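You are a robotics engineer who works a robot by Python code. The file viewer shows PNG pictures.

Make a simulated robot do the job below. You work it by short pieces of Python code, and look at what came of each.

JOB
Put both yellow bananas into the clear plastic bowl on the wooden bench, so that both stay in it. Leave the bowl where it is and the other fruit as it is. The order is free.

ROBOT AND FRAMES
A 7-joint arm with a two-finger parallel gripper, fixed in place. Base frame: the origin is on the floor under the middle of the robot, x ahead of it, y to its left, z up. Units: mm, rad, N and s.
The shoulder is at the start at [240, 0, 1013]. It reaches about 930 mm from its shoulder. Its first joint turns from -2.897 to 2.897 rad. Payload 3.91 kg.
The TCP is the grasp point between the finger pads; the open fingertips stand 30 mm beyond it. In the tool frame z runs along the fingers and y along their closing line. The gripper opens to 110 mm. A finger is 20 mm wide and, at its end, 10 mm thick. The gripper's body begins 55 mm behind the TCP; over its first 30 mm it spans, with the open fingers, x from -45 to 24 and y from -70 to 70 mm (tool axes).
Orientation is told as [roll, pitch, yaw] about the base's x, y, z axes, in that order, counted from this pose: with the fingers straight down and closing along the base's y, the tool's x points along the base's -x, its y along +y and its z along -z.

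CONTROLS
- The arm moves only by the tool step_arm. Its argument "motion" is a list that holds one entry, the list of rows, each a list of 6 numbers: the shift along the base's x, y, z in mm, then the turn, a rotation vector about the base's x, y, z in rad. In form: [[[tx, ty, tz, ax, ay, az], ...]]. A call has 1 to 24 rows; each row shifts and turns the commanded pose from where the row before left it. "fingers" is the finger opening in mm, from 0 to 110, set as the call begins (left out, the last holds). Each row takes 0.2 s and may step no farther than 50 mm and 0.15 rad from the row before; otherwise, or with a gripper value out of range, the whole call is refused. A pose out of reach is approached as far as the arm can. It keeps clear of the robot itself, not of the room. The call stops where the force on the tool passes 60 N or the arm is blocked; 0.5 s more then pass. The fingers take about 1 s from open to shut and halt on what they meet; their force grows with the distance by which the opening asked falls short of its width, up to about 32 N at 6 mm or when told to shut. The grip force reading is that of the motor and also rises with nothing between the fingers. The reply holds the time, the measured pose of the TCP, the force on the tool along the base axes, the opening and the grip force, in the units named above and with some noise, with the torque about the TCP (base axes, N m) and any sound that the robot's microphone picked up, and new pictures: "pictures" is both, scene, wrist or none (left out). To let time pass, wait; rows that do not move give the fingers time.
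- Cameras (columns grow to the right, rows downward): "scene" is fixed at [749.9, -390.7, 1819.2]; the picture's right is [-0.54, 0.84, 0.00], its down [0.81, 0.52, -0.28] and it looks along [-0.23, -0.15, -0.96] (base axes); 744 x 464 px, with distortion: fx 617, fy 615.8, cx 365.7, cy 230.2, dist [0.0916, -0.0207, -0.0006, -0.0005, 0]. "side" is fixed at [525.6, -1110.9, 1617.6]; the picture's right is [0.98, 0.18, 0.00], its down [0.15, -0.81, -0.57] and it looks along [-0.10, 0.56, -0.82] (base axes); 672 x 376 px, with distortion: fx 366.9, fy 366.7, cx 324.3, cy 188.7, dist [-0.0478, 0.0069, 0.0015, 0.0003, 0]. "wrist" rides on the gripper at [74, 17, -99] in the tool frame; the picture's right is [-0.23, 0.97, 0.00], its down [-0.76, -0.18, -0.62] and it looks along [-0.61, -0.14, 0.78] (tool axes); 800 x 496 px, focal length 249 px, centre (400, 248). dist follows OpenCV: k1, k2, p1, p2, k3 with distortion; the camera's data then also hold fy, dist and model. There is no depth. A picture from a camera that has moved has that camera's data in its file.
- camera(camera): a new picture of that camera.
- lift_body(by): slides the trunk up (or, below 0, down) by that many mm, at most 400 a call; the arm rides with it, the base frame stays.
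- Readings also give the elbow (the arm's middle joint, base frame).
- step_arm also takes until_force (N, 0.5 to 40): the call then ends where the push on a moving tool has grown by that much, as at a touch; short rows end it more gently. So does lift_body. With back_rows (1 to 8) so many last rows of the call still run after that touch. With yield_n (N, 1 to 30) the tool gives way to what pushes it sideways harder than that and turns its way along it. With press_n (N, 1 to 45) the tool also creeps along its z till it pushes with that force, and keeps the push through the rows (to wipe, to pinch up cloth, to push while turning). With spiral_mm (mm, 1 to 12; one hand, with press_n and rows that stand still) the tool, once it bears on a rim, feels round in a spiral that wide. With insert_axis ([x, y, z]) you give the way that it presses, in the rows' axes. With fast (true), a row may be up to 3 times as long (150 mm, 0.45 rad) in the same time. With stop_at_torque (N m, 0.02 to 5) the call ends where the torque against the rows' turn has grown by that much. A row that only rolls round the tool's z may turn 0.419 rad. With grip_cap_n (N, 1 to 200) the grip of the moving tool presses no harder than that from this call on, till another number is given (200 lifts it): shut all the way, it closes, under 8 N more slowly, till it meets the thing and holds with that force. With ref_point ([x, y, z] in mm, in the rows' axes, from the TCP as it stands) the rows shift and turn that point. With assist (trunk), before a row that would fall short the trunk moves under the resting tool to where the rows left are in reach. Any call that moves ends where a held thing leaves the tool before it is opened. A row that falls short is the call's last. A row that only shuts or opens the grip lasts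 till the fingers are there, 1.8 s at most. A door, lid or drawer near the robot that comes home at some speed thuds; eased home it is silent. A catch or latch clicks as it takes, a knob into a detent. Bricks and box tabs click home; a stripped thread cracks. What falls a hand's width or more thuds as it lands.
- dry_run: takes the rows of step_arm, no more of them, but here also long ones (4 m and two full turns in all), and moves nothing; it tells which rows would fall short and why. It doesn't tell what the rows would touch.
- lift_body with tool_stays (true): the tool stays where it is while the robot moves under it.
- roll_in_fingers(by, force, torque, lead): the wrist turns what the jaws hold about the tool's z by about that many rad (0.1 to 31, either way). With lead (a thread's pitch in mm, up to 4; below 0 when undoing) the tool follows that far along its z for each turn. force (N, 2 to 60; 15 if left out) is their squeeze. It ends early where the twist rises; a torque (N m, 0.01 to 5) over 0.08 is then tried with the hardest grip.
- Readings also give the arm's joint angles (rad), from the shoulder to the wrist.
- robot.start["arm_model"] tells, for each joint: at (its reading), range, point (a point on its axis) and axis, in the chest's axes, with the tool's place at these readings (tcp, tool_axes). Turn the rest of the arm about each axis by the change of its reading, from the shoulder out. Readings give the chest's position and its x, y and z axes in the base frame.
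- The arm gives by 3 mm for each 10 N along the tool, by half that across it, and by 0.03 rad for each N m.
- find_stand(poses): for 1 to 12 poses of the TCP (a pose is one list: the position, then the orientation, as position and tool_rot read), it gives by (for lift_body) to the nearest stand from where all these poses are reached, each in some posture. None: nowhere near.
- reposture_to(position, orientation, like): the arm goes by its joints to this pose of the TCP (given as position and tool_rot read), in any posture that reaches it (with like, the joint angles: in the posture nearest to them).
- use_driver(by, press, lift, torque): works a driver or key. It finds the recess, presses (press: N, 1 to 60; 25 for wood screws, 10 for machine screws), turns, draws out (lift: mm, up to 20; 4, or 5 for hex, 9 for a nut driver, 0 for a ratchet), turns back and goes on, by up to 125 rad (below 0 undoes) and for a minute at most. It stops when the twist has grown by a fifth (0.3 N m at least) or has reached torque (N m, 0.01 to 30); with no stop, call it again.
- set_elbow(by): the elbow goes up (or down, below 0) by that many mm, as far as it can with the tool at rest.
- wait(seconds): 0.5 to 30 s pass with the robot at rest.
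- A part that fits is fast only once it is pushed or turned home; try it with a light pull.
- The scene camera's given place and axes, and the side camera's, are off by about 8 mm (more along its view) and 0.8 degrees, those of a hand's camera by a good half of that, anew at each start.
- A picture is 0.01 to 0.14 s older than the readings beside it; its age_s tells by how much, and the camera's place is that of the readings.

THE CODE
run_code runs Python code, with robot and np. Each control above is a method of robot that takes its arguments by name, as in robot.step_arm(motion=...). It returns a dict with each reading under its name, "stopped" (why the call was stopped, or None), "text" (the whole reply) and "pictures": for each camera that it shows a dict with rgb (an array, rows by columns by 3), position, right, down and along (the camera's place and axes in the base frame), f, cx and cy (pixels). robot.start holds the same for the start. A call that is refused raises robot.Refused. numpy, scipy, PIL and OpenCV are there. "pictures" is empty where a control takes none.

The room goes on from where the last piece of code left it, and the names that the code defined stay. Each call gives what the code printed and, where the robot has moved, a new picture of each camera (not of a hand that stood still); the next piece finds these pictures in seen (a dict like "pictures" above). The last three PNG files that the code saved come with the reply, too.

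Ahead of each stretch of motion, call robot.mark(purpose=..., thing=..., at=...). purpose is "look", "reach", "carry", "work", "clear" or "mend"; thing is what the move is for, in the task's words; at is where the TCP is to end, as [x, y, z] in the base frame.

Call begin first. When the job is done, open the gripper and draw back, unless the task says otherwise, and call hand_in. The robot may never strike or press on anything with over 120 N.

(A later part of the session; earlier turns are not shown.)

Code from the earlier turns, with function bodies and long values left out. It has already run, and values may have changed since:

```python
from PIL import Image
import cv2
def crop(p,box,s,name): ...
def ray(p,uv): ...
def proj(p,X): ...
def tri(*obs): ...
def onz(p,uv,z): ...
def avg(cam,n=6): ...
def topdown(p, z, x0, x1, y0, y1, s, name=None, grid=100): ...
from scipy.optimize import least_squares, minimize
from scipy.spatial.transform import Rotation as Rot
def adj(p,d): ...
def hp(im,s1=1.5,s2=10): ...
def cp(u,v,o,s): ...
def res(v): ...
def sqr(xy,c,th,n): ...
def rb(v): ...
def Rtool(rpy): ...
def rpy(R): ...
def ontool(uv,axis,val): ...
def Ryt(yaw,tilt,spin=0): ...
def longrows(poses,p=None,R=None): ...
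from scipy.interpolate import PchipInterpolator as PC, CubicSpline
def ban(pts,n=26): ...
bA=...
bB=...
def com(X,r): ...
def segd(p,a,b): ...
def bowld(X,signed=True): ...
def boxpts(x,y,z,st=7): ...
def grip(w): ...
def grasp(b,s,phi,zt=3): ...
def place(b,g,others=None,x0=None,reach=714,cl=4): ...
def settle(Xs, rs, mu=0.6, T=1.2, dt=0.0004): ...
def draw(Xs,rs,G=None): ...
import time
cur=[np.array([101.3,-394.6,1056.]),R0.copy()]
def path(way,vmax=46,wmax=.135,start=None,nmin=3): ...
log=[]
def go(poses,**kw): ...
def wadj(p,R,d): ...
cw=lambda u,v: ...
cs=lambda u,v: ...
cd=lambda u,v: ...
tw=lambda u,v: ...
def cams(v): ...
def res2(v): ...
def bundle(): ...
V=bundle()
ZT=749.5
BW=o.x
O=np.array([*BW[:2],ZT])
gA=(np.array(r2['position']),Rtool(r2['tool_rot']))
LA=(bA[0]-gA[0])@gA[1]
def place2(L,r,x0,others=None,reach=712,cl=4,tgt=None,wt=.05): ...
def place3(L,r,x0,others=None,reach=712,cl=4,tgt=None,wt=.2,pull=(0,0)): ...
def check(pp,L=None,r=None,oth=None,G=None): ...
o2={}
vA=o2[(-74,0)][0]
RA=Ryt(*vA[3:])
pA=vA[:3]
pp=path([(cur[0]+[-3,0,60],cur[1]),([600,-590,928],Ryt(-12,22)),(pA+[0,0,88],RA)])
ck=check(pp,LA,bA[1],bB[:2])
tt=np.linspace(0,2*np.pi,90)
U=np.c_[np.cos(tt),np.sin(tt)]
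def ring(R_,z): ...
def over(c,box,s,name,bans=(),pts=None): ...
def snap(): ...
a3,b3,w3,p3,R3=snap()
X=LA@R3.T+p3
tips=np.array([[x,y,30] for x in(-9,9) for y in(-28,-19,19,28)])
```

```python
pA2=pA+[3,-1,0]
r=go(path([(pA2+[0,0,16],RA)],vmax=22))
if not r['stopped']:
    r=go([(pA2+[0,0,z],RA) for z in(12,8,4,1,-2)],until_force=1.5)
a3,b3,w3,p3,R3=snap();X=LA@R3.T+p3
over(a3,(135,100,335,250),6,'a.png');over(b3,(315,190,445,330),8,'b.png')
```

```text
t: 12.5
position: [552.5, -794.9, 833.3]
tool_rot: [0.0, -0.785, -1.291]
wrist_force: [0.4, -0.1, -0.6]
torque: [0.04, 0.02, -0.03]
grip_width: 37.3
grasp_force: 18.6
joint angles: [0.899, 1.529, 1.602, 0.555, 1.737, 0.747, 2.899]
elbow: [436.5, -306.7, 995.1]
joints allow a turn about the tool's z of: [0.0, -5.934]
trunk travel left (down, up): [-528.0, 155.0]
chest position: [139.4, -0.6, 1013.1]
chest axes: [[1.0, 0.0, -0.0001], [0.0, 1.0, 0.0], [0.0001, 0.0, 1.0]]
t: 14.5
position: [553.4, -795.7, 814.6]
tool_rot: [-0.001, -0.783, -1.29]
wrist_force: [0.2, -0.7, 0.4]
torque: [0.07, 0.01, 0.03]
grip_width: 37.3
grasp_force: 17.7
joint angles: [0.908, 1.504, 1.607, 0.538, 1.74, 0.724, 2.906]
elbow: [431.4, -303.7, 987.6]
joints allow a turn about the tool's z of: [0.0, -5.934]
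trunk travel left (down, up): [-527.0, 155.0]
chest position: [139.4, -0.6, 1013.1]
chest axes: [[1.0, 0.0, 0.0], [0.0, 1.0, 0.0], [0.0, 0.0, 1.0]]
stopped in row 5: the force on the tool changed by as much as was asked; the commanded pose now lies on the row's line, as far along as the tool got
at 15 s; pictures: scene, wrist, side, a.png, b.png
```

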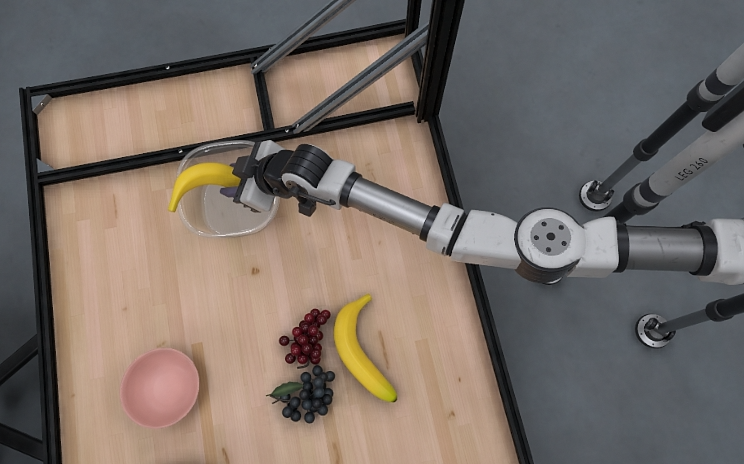

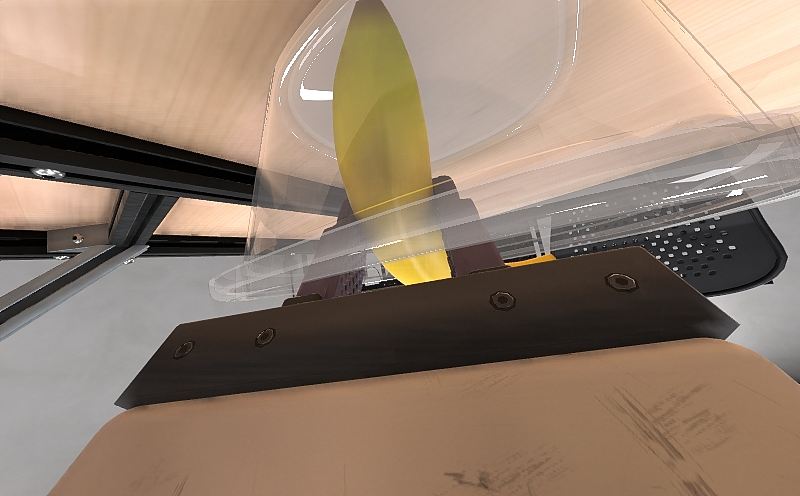

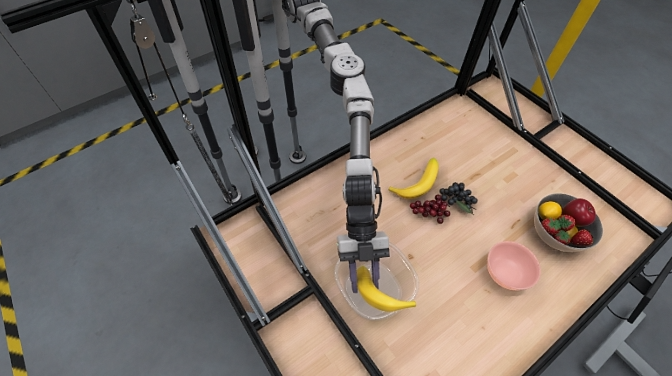

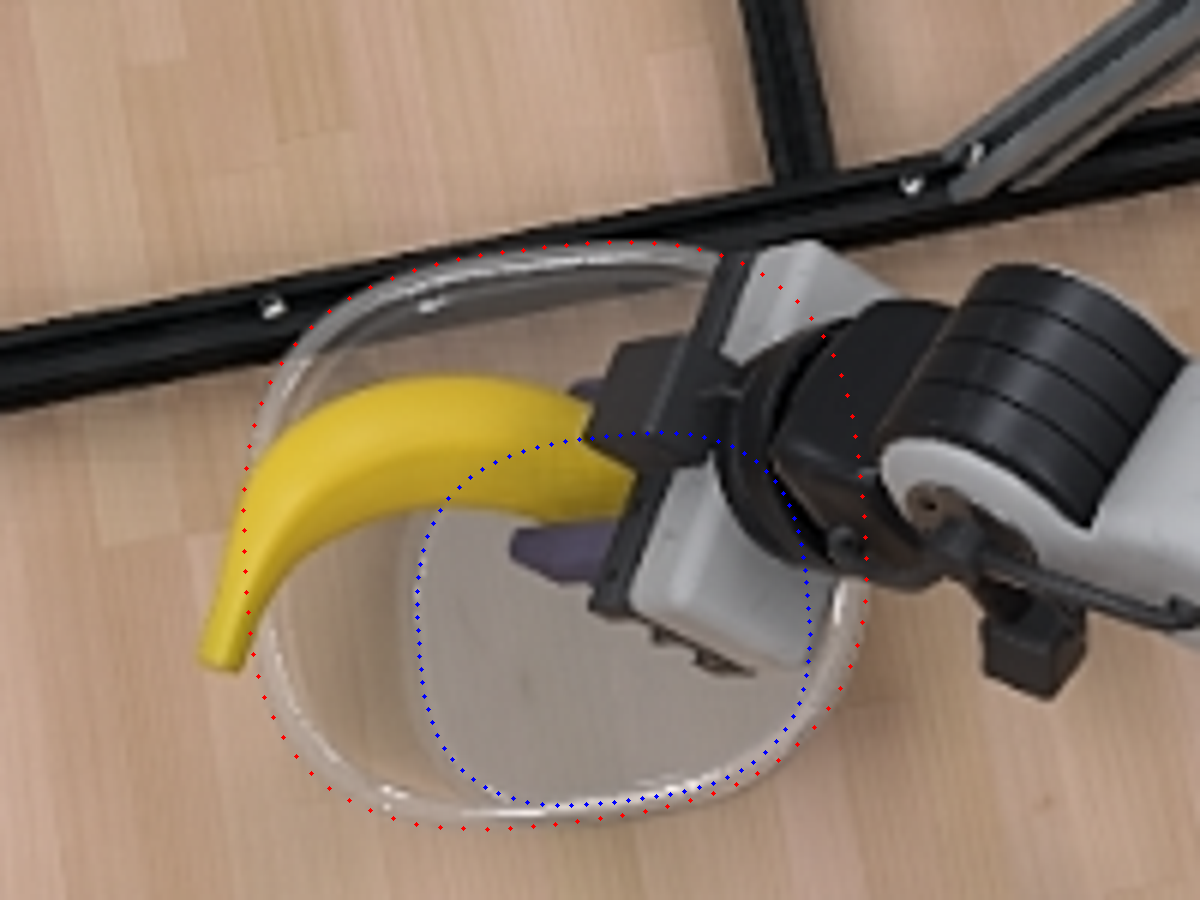

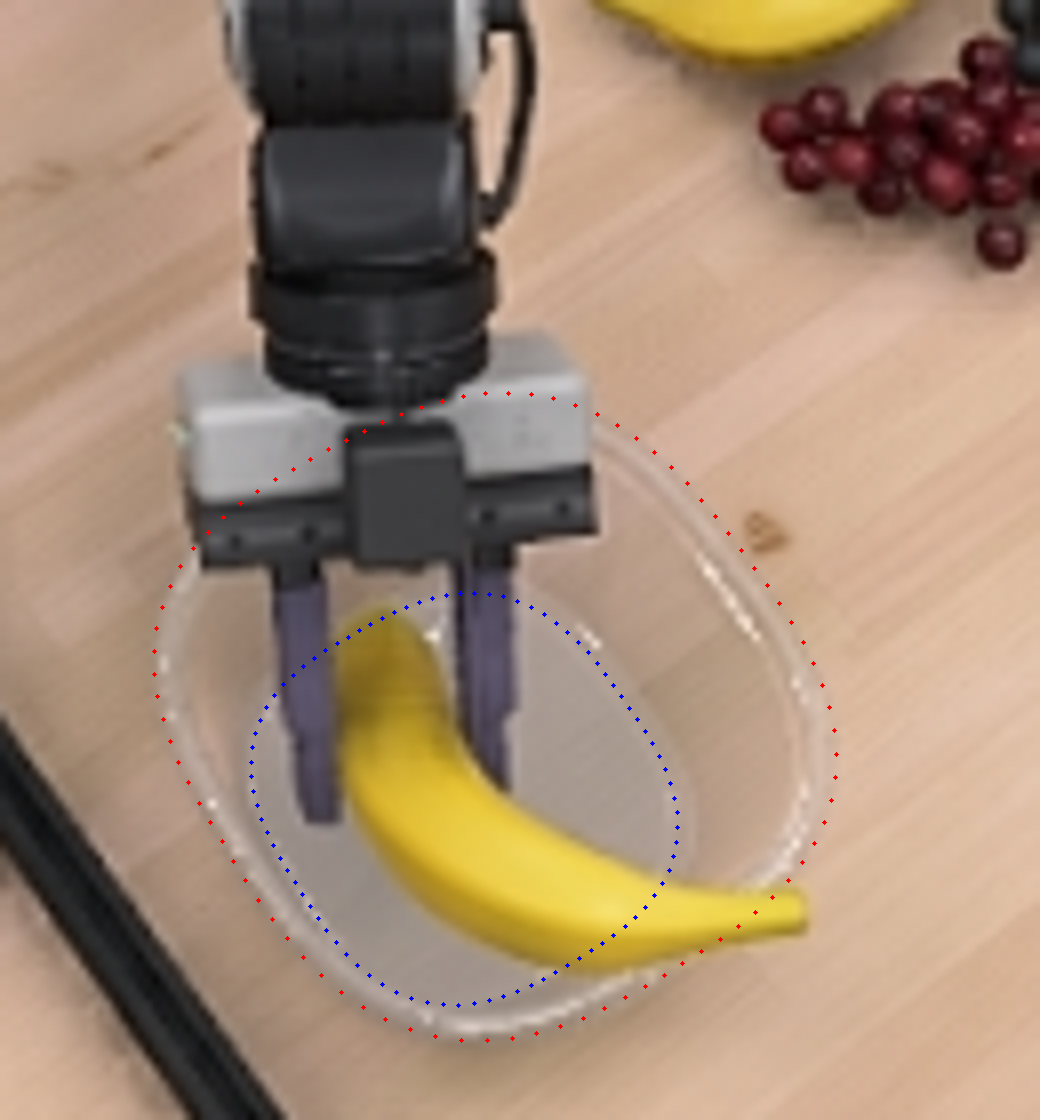

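```python
print([ (w,round(bowld(grip(w)[:380]@R3.T+p3,False).min(),1)) for w in(50,56,62)])
robot.mark(purpose='clear',thing='first yellow banana',at=[float(x) for x in cur[0]+[-6,25,100]])
r=go([tuple(cur)],fingers=56)
a3,b3,w3,p3,R3=snap()
over(a3,(135,100,335,250),6,'a.png');over(b3,(315,190,445,330),8,'b.png')
```

```text
[(50, np.float64(10.1)), (56, np.float64(7.5)), (62, np.float64(4.8))]
t: 15.3
position: [553.4, -795.7, 814.7]
tool_rot: [-0.001, -0.783, -1.29]
wrist_force: [-0.6, 0.5, 0.1]
mean force: [0.21, -0.13, -0.16]
torque: [0.02, 0.0, 0.01]
grip_width: 56.3
grasp_force: 0.1
joint angles: [0.908, 1.504, 1.607, 0.538, 1.74, 0.724, 2.906]
elbow: [431.4, -303.7, 987.6]
joints allow a turn about the tool's z of: [0.0, -5.934]
trunk travel left (down, up): [-527.0, 155.0]
chest position: [139.4, -0.6, 1013.1]
chest axes: [[1.0, 0.0, 0.0], [0.0, 1.0, 0.0], [0.0, 0.0, 1.0]]
at 15 s; pictures: scene, wrist, side, a.png, b.png
```

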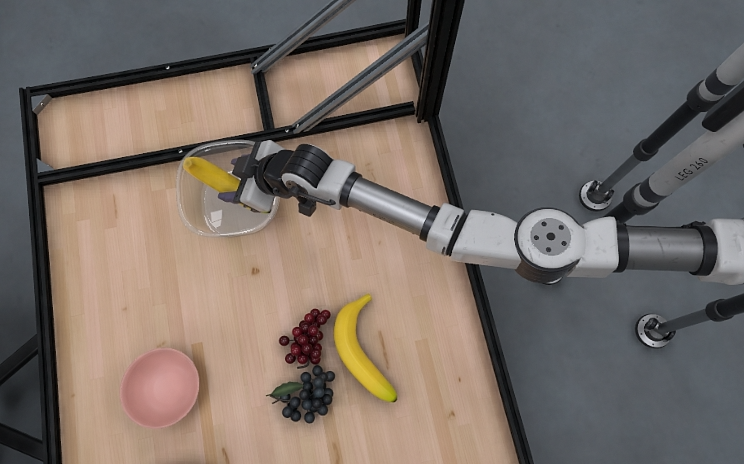

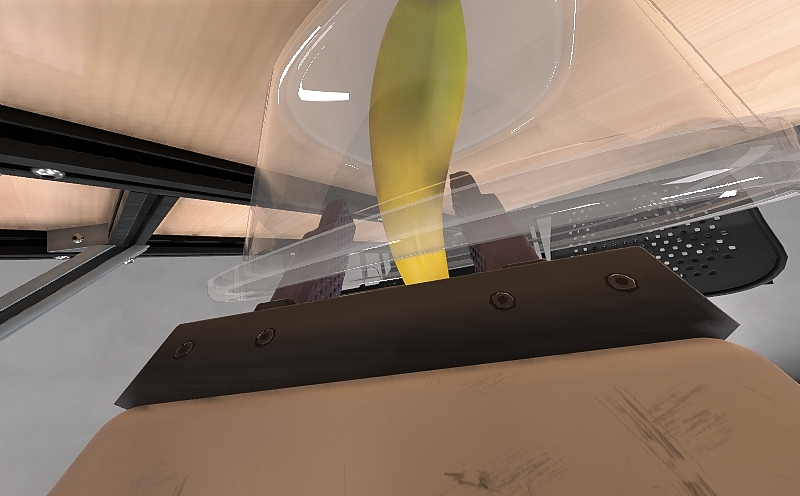

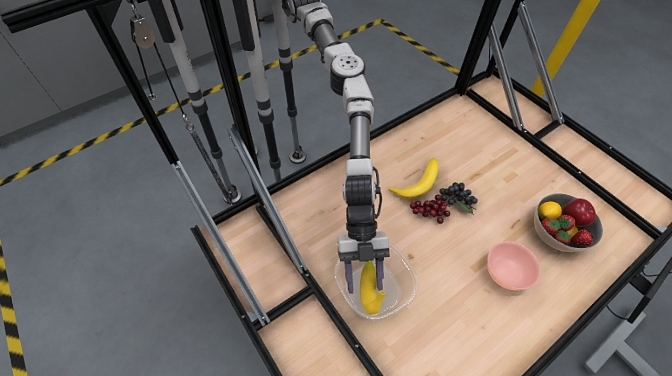

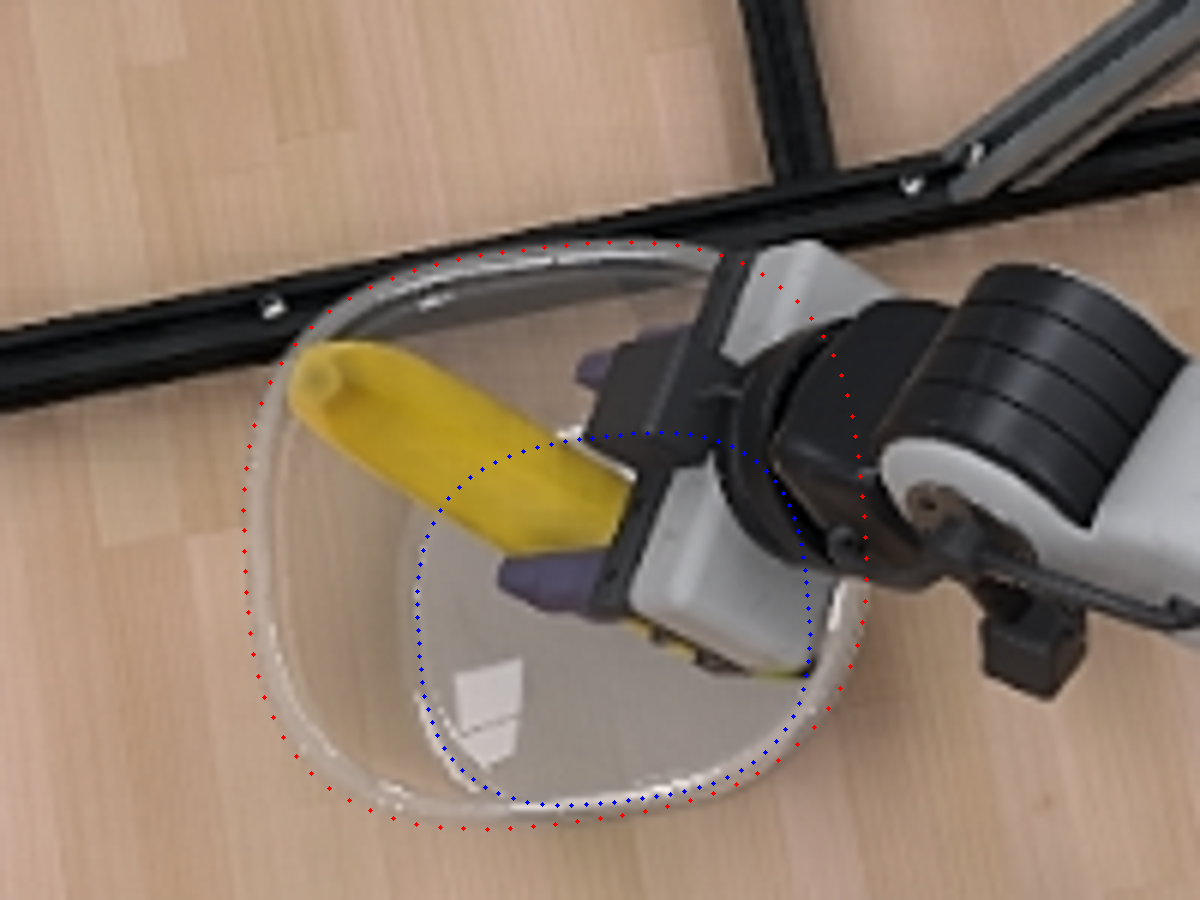

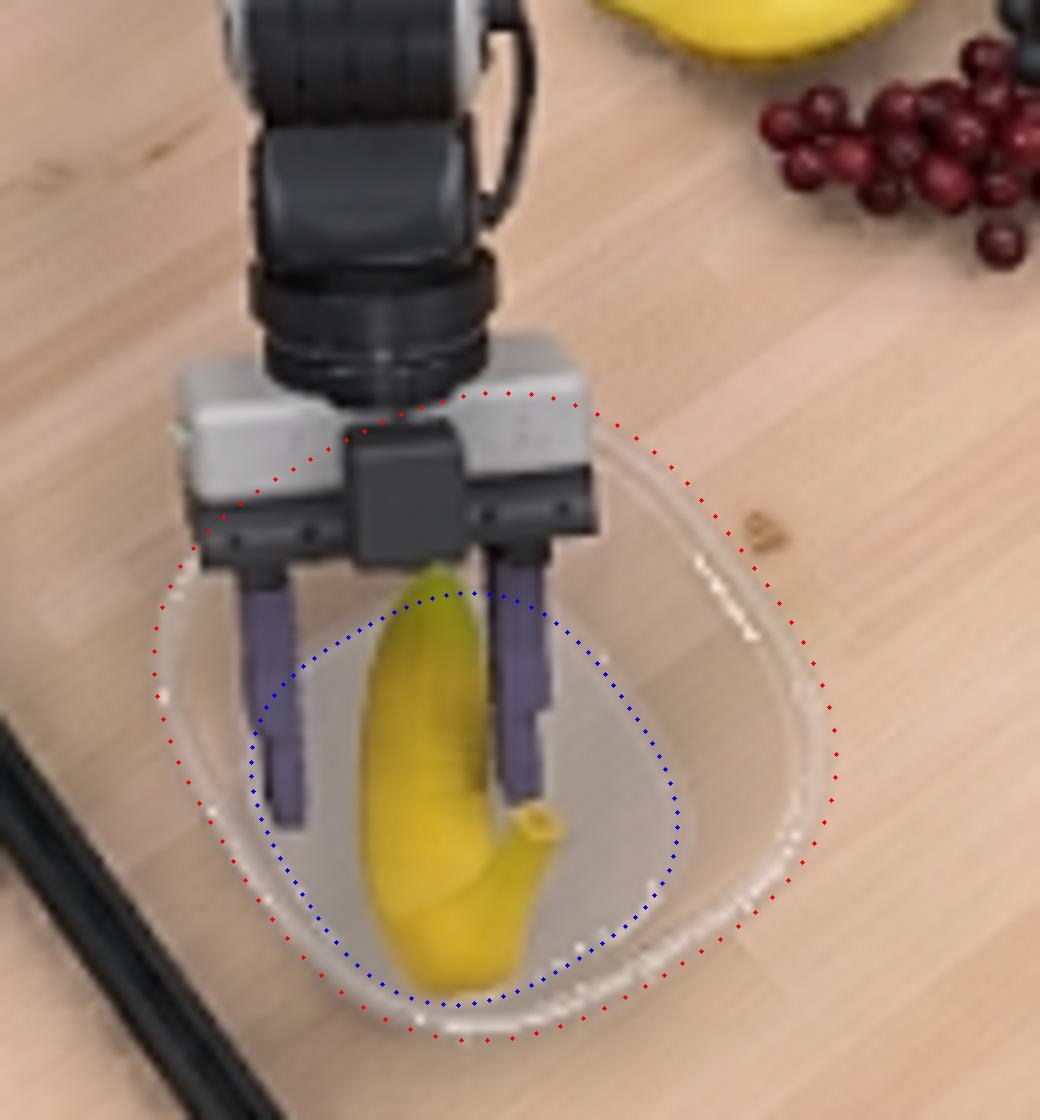

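```python
a3,b3,w3,p3,R3=snap()
stem,e=tri((a3,cp(320,378,(135,100),6)),(b3,cp(537,824,(315,190),8)));print(stem-O,e)
# stems lie lower than the body
for b in(bA,bB):b[0][:,2]=ZT+17.5-10*np.clip((b[2]-140)/(b[2][-1]-140),0,1)
LA=(bA[0]-gA[0])@gA[1]
Y0=o2[(-74,0)][2];cA=com(*bA[:2]);Rk=Rot.align_vectors(Y0-Y0.mean(0),bA[0]-bA[0].mean(0))[0]
cl=[(a3,cp(u,v,(135,100),6)) for u,v in[(420,430),(490,478),(560,520)]]+[(b3,cp(u,v,(315,190),8)) for u,v in[(436,600),(426,690),(424,780),(432,860)]]+[(w3,np.array(u,float)) for u in[(430,10),(420,80),(412,150),(412,220)]]
def poseA(v):return (Rot.from_rotvec(v[3:])*Rk).apply(bA[0]-bA[0].mean(0))+Y0.mean(0)+v[:3]
def fa(v):
    X=poseA(v);D=CubicSpline(bA[2],X)(np.linspace(0,150,200));end=X[-1]+(X[-1]-X[-2])*.65;r=list(end-stem)
    for c,u in cl:
        o,d=ray(c,u);r.append(np.linalg.norm(np.cross(D-o,d),axis=1).min())
    return np.r_[r,np.minimum(bowld(X)-bA[1]+2,0),.5*((X[:,2]-bA[1]).min()-ZT-3)]
o=least_squares(fa,np.zeros(6),x_scale=[1,1,1,.02,.02,.02],diff_step=None);YA=poseA(o.x);print(o.fun[:14],com(YA,bA[1])-O,YA[0]-O,bowld(YA)-bA[1])
over(a3,(135,100,335,250),5,'b.png',[(YA,bA[1])]);over(b3,(315,190,445,330),6,'c.png',[(YA,bA[1])])
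FL=np.diag([-1.,-1,1])
def grip(w):
    h=w/2
    return np.vstack([boxpts((-10,10),(h,h+10),(5,30)),boxpts((-10,10),(-h-10,-h),(5,30)),boxpts((-11,11),(h,h+15),(-55,5)),boxpts((-11,11),(-h-15,-h),(-55,5)),boxpts((-26,24),(-64,64),(-85,-55)),boxpts((-45,-26),(-20,20),(-95,-55)),boxpts((-32,32),(-66,66),(-120,-85),10),boxpts((55,100),(-5,40),(-130,-85),10)])
GP=grip(54)
t0=time.time();res_=[]
for phi in(-5,8):
    g=grasp(bB,75,phi);g=(g[0],g[1]@FL);L=(bB[0]-g[0])@g[1]
    for x0 in([605,-780,840,-60,46,180],[610,-780,840,-80,48,180],[600,-780,840,-55,46,215],[570,-775,840,-70,44,140],[590,-770,840,-60,44,260]):
        b=place3(L,bB[1],x0,(YA,bA[1]),reach=710,cl=3)
        Z=settle([YA,b[2]],[bA[1],bB[1]],.5,.7);res_.append((phi,b,Z))
        print(phi,b[0],round(b[1]),com(b[2],bB[1])-O,com(Z[1],bB[1])-O)
ims=[np.hstack([draw([YA,b[2]],[bA[1],bB[1]],GP@Ryt(*b[0][3:]).T+b[0][:3])[:,:300],draw(Z,[bA[1],bB[1]])]) for phi,b,Z in res_]
Image.fromarray(np.hstack([np.vstack(ims[:5]),np.vstack(ims[5:])])).save('a.png');print(time.time()-t0)
```

```text
[ 10.  -55.5 140.6] [0.6, 0.6]
[ 0.1 -0.   0.   0.3  0.4  0.3  0.4  1.5  1.   1.2  1.   0.   0.   0.2] [ -9.  -25.8  47.3] [-16.4  59.3  14.3] [ 1.3  1.2  0.1  0.1  0.9  1.8  2.8  4.2  6.   8.4 11.5 15.1 17.  12.7
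  8.8  5.5  2.9  1.4  1.2  2.5  8.4 17.3 27.  37.  46.2 54.8]
-5 [ 610.6 -792.6  832.5  -56.2   55.8  182.6] 92 [ 33.4 -25.5  91.5] [ 25.7 -31.2  67.3]
-5 [ 578.3 -777.6  830.8  -66.5   42.2  151.5] 79 [-14.4  -8.6  77.2] [  9.8 -11.7  73.7]
-5 [ 576.4 -773.1  829.5  -66.4   40.6  234.1] 84 [15.2 -0.5 83.6] [23.   5.1 68.4]
-5 [ 579.1 -777.2  831.4  -63.    42.7  151. ] 78 [-12.2  -8.8  77.8] [ 14.6 -12.2  70.9]
-5 [ 584.1 -771.6  832.2  -67.9   41.3  260.6] 83 [29.5  8.3 82.6] [22.5 10.8 70.8]
8 [ 608.1 -788.3  831.1  -52.6   54.4  172.7] 85 [ 31.5 -25.1  84.3] [ 32.8 -26.6  68.5]
8 [ 579.4 -759.   842.6 -107.2   60.3  168.1] 98 [-25.3  16.4  97.3] [-27.6  -4.2  70.8]
8 [ 581.9 -770.8  828.7  -59.    41.2  222.1] 80 [20.9 -1.8 79.8] [23.9  0.7 70.1]
8 [ 600.6 -765.   854.3  -50.1   43.8   82.5] 79 [ 8.5 16.8 78.4] [11.  11.4 74.1]
8 [ 580.  -773.1  831.7  -67.5   41.2  250.3] 81 [24.1  0.6 80.1] [23.6  9.3 68.7]
17.882502555847168
at 15 s; pictures: b.png, c.png, a.png
```

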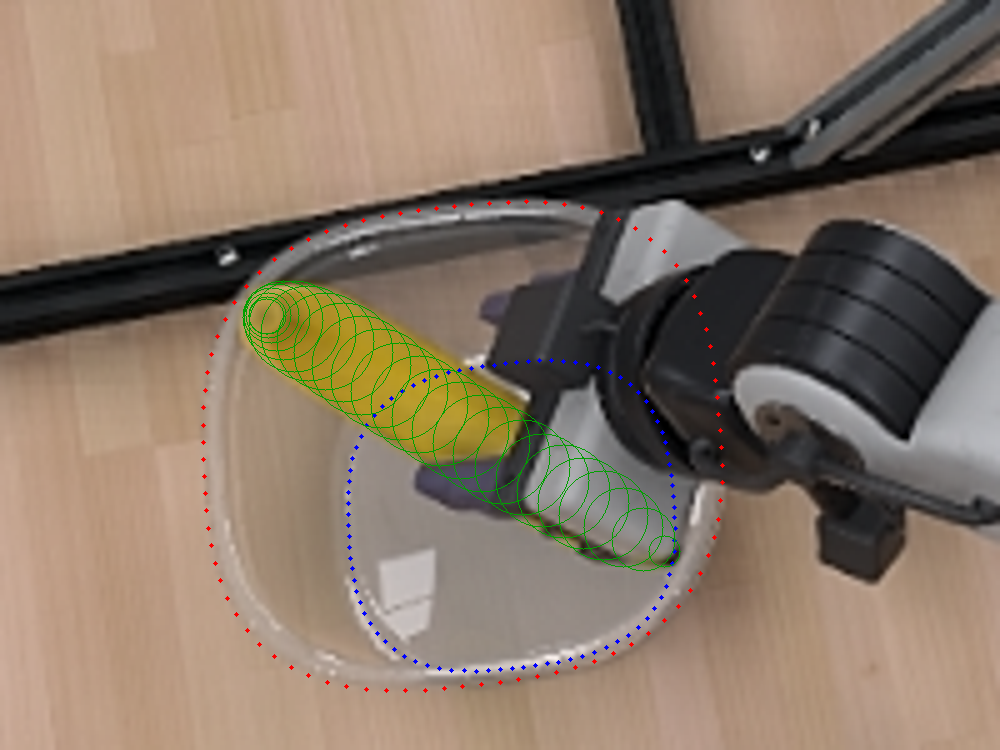

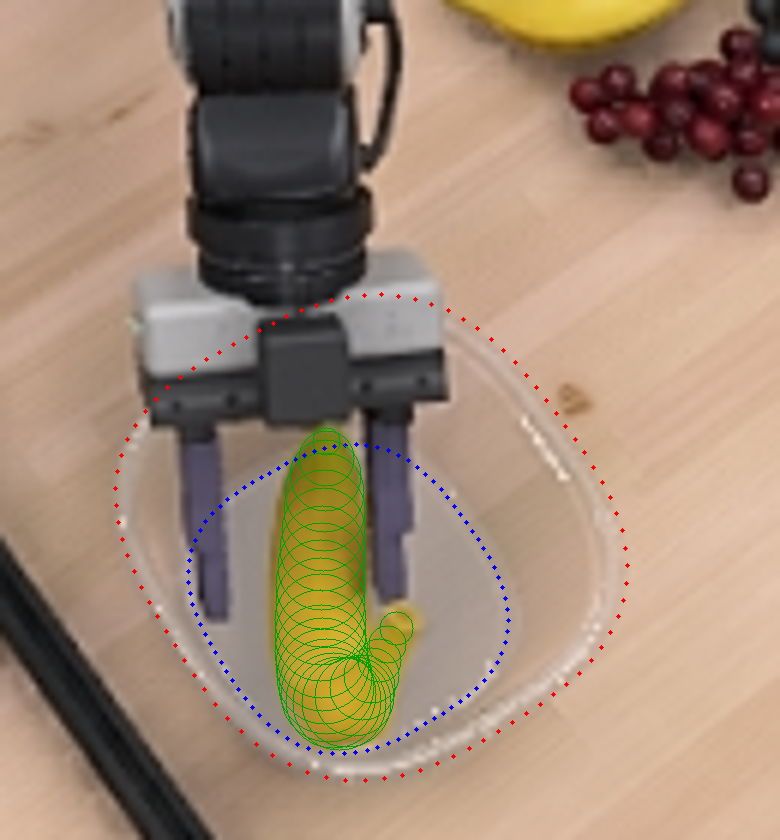

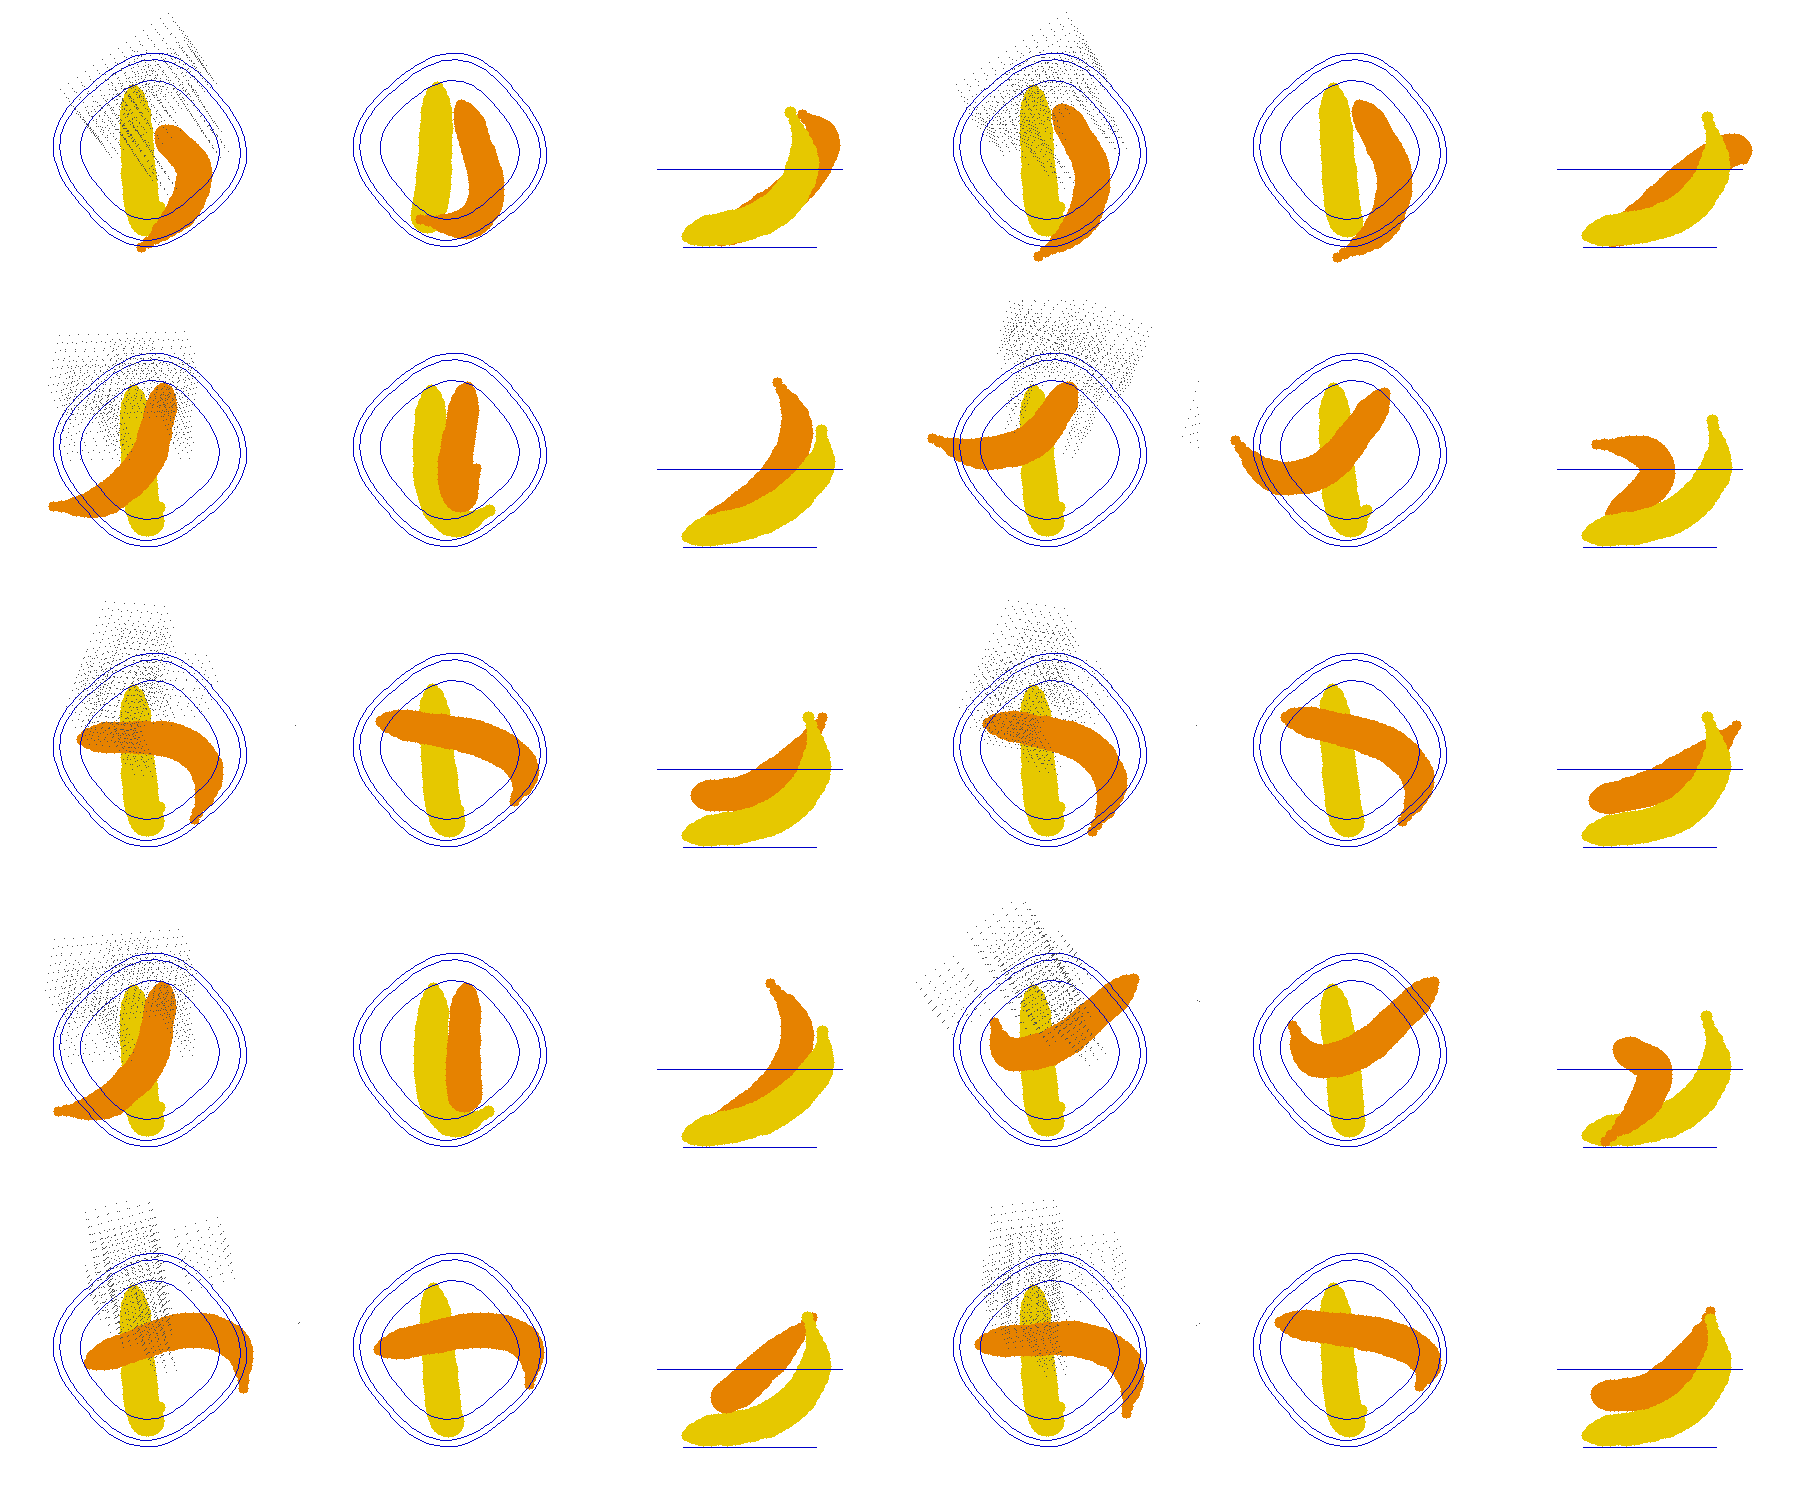

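```python
t0=time.time();res2_=[]
for phi in(5,20):
    g=grasp(bB,75,phi);g=(g[0],g[1]@FL);L=(bB[0]-g[0])@g[1]
    for yaw,sp in[(-45,180),(-45,195),(-65,200),(-80,215),(-90,235),(-70,230),(-70,285),(-70,320)]:
        b=place3(L,bB[1],[610 if sp<260 else 580,-775,842,yaw,50,sp],(YA,bA[1]),reach=710,cl=3,tgt=(yaw,sp),wt=.1)
        Z=settle([YA,b[2]],[bA[1],bB[1]],.4,.7);res2_.append((phi,b,Z))
        print(len(res2_)-1,phi,b[0],round(b[1]),com(b[2],bB[1])-O,com(Z[1],bB[1])-O,round(sqr(Z[1][:,:2],BW[:2],BW[2],BW[3]).max()),round(Z[1][:,2].max()-ZT))
ims=[np.hstack([draw([YA,b[2]],[bA[1],bB[1]],GP@Ryt(*b[0][3:]).T+b[0][:3])[30:270,30:270],draw(Z,[bA[1],bB[1]])[30:270,30:]]) for phi,b,Z in res2_]
Image.fromarray(np.hstack([np.vstack(ims[:8]),np.vstack(ims[8:])])).save('a.png');print(time.time()-t0)
```

```text
0 5 [ 609.1 -786.6  833.   -49.5   55.2  174.2] 94 [ 34.  -22.2  87.8] [ 34.9 -23.7  68.2] 95 101
1 5 [ 591.2 -760.4  841.   -45.5   42.1  196.7] 94 [26.8  7.5 93.1] [36.6  5.  74.3] 89 118
2 5 [ 596.7 -766.1  839.8  -64.8   41.4  200.4] 92 [24.1 -1.5 91.7] [33.2 -5.1 72.9] 78 131
3 5 [ 592.3 -771.2  835.8  -78.2   44.1  217.1] 91 [19.6 -6.4 89.8] [25.2 -9.4 73.8] 84 129
4 5 [ 588.6 -770.9  838.1  -85.2   45.6  236. ] 95 [20.  -4.9 91.8] [24.8 -4.2 72. ] 85 132
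5 5 [ 583.2 -770.7  830.3  -68.4   40.9  230.4] 83 [20.6 -1.8 82. ] [23.5  0.4 70. ] 89 124
6 5 [ 555.2 -782.6  840.3  -71.    41.   286.6] 82 [ 3.5  2.4 81.7] [ 3.  14.3 66.5] 82 115
7 5 [ 441.7 -619.3  866.2  -70.2  -15.5  316.4] 101 [-118.4  192.8   99.7] [ 3654.5 -9188.5  1585.5] 9580 1649
8 20 [ 597.6 -770.1  833.5  -47.1   46.5  179.3] 80 [28.8 -8.3 79.5] [36.6 -4.4 71.4] 76 136
9 20 [ 594.7 -766.4  833.6  -46.7   44.6  195.2] 81 [31.6 -2.2 80.8] [34.5  0.5 74.1] 86 122
10 20 [ 597.7 -771.6  832.4  -64.2   43.4  200. ] 80 [ 26.5 -10.6  79.5] [31.8 -6.5 72.9] 77 131
11 20 [ 594.7 -773.8  834.   -76.9   45.1  215.9] 84 [ 22.3 -13.2  82.8] [ 24.3 -11.   74. ] 82 127
12 20 [ 591.2 -771.3  839.   -84.8   46.1  236.3] 91 [22.2 -9.7 87.5] [24.3 -8.5 72.9] 82 136
13 20 [ 586.1 -770.2  833.8  -69.    43.2  229.7] 81 [23.5 -5.8 81.2] [23.9 -3.5 71.8] 90 124
14 20 [ 543.9 -795.4  842.9  -68.5   45.9  284.5] 82 [ -6.5 -15.9  81.9] [ 3.4 15.3 66.3] 89 106
15 20 [ 535.8 -791.3  852.5  -70.9   41.3  321.3] 80 [-18.1  -1.1  79.7] [-16.5  -2.9  68.7] 100 112
31.67886447906494
at 15 s; pictures: a.png
```

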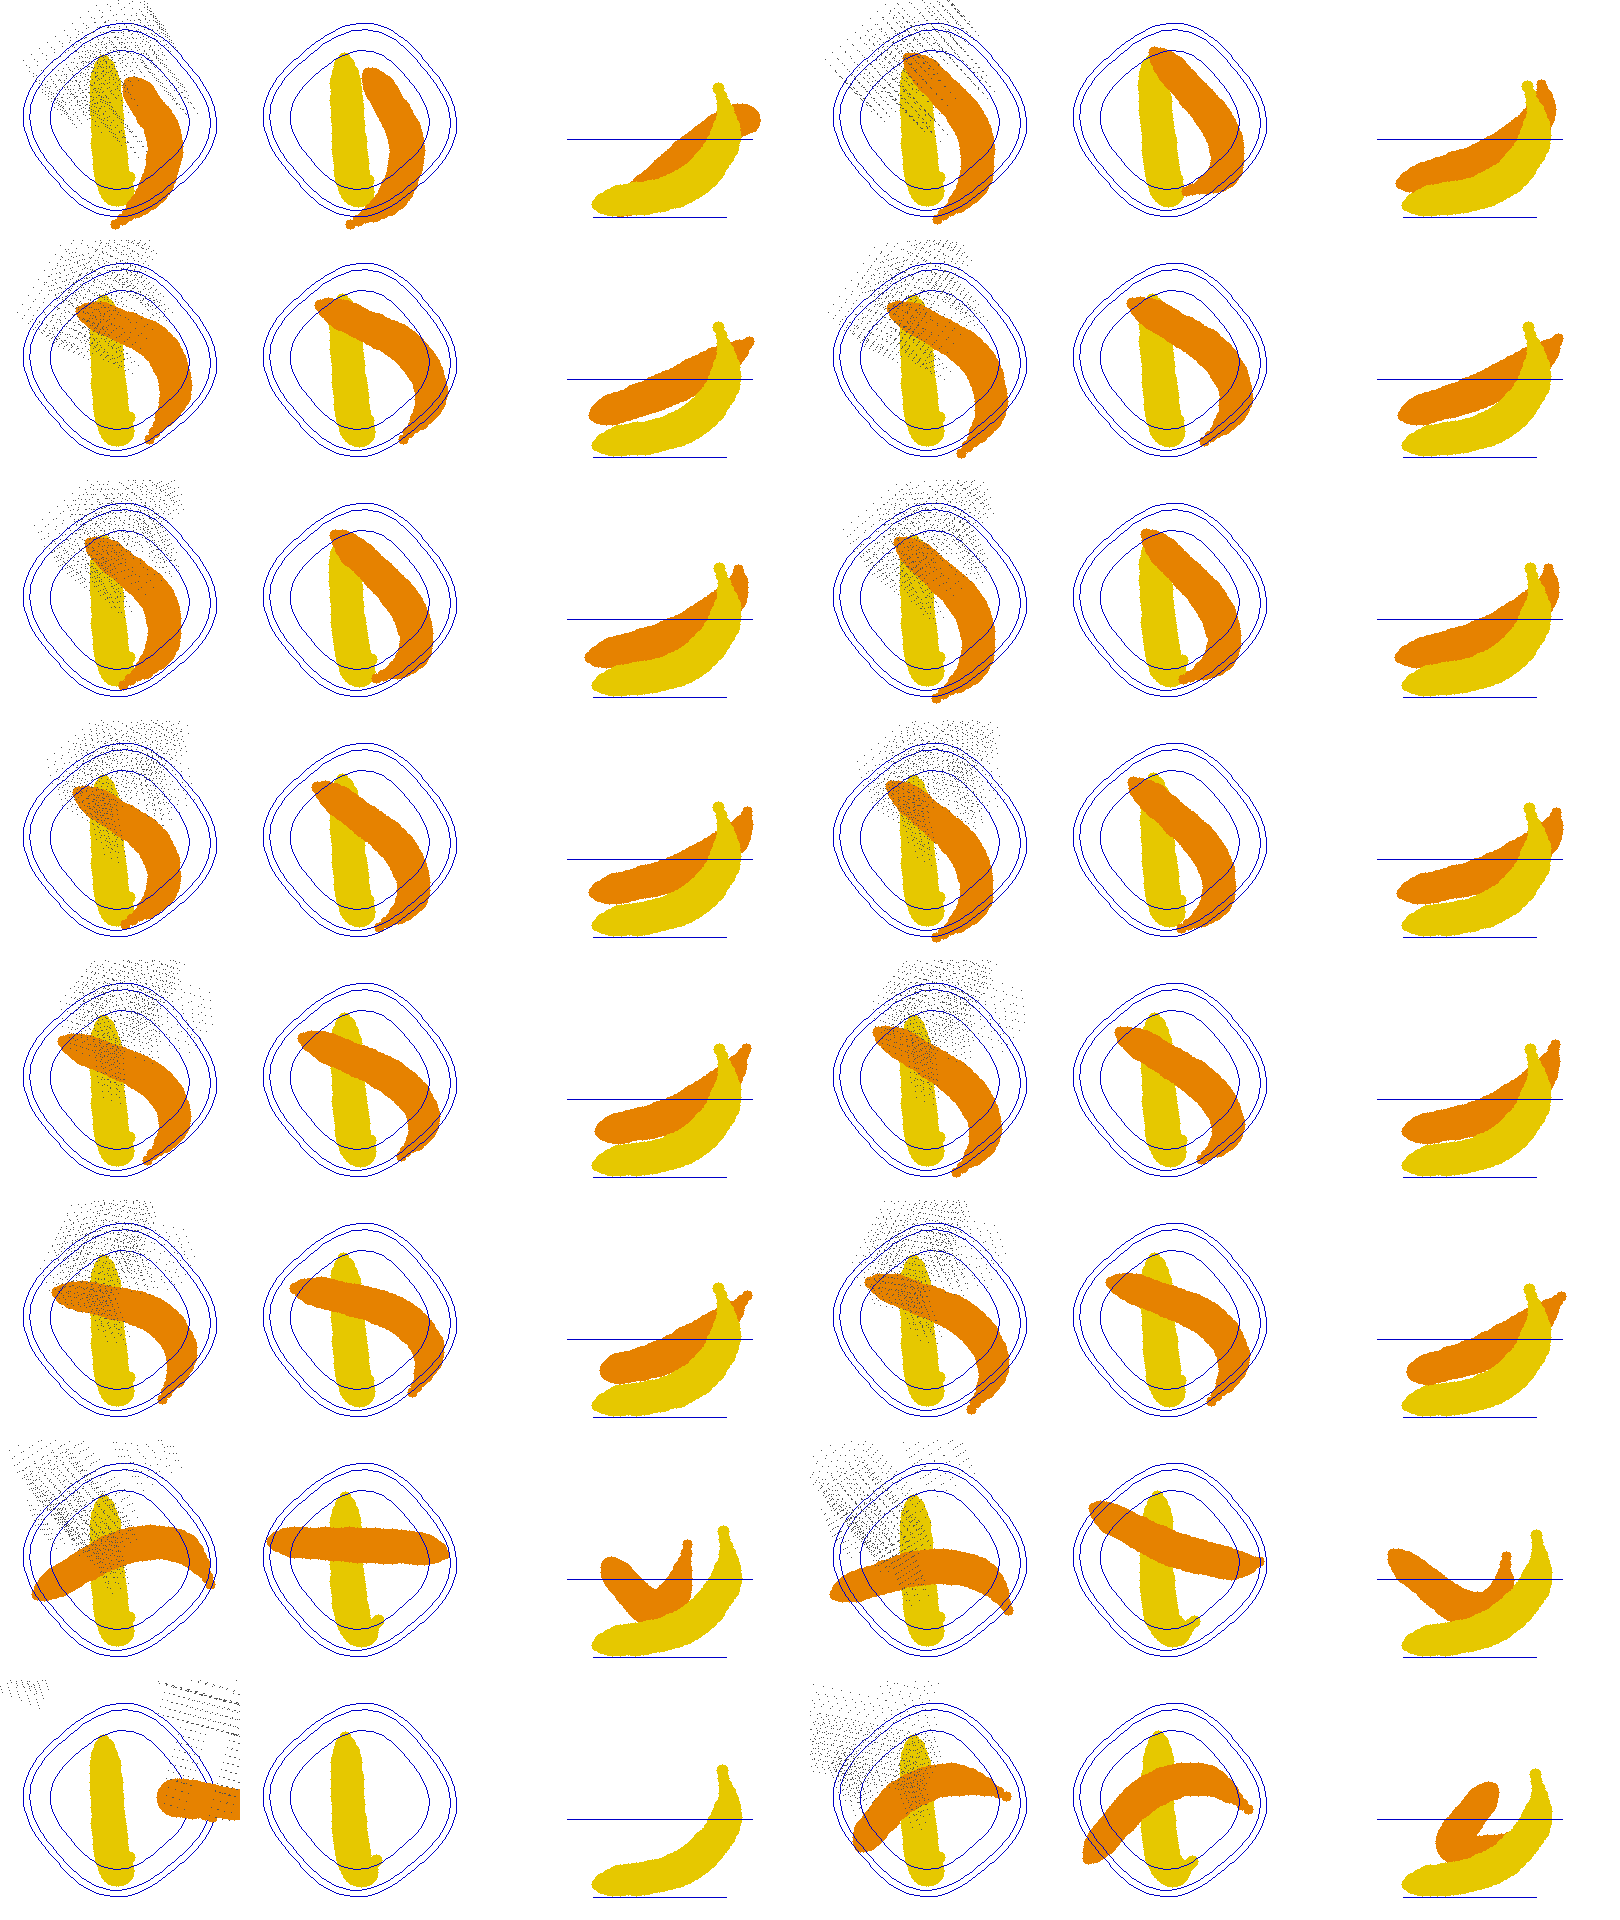

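```python
g=grasp(bB,79,0,4);gB=(g[0],g[1]@FL);print(gB[0],np.degrees(rpy(gB[1])))
def path2(way,vmax=46,wmax=.14,nmin=3):
    # way: rows of [x,y,z,yaw,tilt,spin], first = where the hand is
    W=np.array(way,float);Rr=Rot.from_matrix([Ryt(*w[3:]) for w in W])
    d=np.maximum(np.linalg.norm(np.diff(W[:,:3],axis=0),axis=1)/vmax,(Rr[1:]*Rr[:-1].inv()).magnitude()/wmax);s=np.r_[0,np.cumsum(d)];f=PC(s,W)
    t=np.linspace(0,s[-1],500);A=f(t);Q=Rot.from_matrix([Ryt(*w[3:]) for w in A])
    c=np.r_[0,np.cumsum(np.maximum(np.linalg.norm(np.diff(A[:,:3],axis=0),axis=1)/vmax,(Q[1:]*Q[:-1].inv()).magnitude()/wmax))];n=nmin
    while True:
        k=np.arange(n);w=np.minimum(1,np.minimum(k+1,n-k)*.37)
        if w.sum()>=c[-1]:break
        n+=1
    return [(a[:3],Ryt(*a[3:])) for a in f(np.interp(np.cumsum(w)/w.sum()*c[-1],c,t))]
c0=cur[0].copy()
pp=path2([[*c0,-73.9,44.9,0],[*(c0+[-3,22,72]),-73.9,44.5,2],[625,-610,925,-70,22,72],[*(gB[0]+[0,0,85]),-66,0,g[2]+180+66]],wmax=.147)
GP=grip(56);ck=check(pp,oth=(YA,bA[1]));GP=grip(54)
d=robot.dry_run(motion=longrows(pp[:24],*cur));print(len(pp),d['text'])
if 'every row' in d['text'] and ck[:,4].min()>6 and ck[:,-1].min()>4 and len(pp)<=24:
    robot.mark(purpose='reach',thing='second yellow banana',at=[float(x) for x in gB[0]])
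    r=go(pp)
```

```text
[ 704.9 -445.5  783.5] [ 0.   0.  75.4]
[[ 552.4 -791.8  830.8  708.3   12.9  102.2   12.7]
 [ 551.  -784.   863.4  699.9   23.6  120.1   43.1]
 [ 552.1 -758.2  895.4  680.    46.3  142.1   71.7]
 [ 559.2 -734.9  905.5  668.7   45.7  159.    86.1]
 [ 567.1 -716.9  911.3  663.1   42.9  173.7   96.1]
 [ 575.3 -700.6  915.5  659.9   45.9  187.1  106.1]
 [ 583.7 -685.3  918.6  658.1   53.3  200.6  117.6]
 [ 592.2 -670.4  921.   657.1   62.7  206.2  128.1]
 [ 600.7 -655.5  922.7  656.6   73.2  212.8  136.2]
 [ 609.2 -640.4  924.   656.3   77.3  220.7  144.8]
 [ 617.7 -624.7  924.8  655.7   83.5  230.1  154.8]
 [ 626.1 -607.7  925.   654.3   91.4  241.3  166.7]
 [ 634.5 -590.   924.   652.4  102.   253.7  179.6]
 [ 642.9 -572.2  921.6  650.7  115.   266.6  193.3]
 [ 651.4 -554.4  917.8  649.3  130.3  276.5  208. ]
 [ 660.  -536.7  912.7  648.1  147.6  286.7  224. ]
 [ 668.6 -518.9  906.4  647.1  166.7  298.2  241.4]
 [ 677.3 -501.   898.8  646.4  187.4  311.1  260. ]
 [ 686.1 -483.2  890.2  646.   197.4  325.4  277. ]
 [ 695.  -465.3  880.4  646.1  199.5  341.3  280.2]
 [ 701.5 -452.1  872.6  646.4  200.3  354.1  281.1]
 [ 704.9 -445.5  868.5  646.7  200.5  360.8  281.5]]
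22 every row is in reach
t: 20.1
position: [703.8, -444.9, 868.6]
tool_rot: [0.0, -0.003, 1.311]
wrist_force: [1.1, 0.3, -0.3]
torque: [-0.01, 0.01, 0.01]
grip_width: 56.3
grasp_force: 0.1
joint angles: [0.201, 1.73, 1.641, 1.126, 1.398, 1.578, 0.508]
elbow: [582.9, -107.3, 1065.4]
joints allow a turn about the tool's z of: [2.443, -3.491]
trunk travel left (down, up): [-527.0, 155.0]
chest position: [139.5, -0.7, 1013.1]
chest axes: [[1.0, 0.0, -0.0002], [0.0, 1.0, 0.0001], [0.0002, -0.0001, 1.0]]
at 20 s; pictures: scene, wrist, side
```

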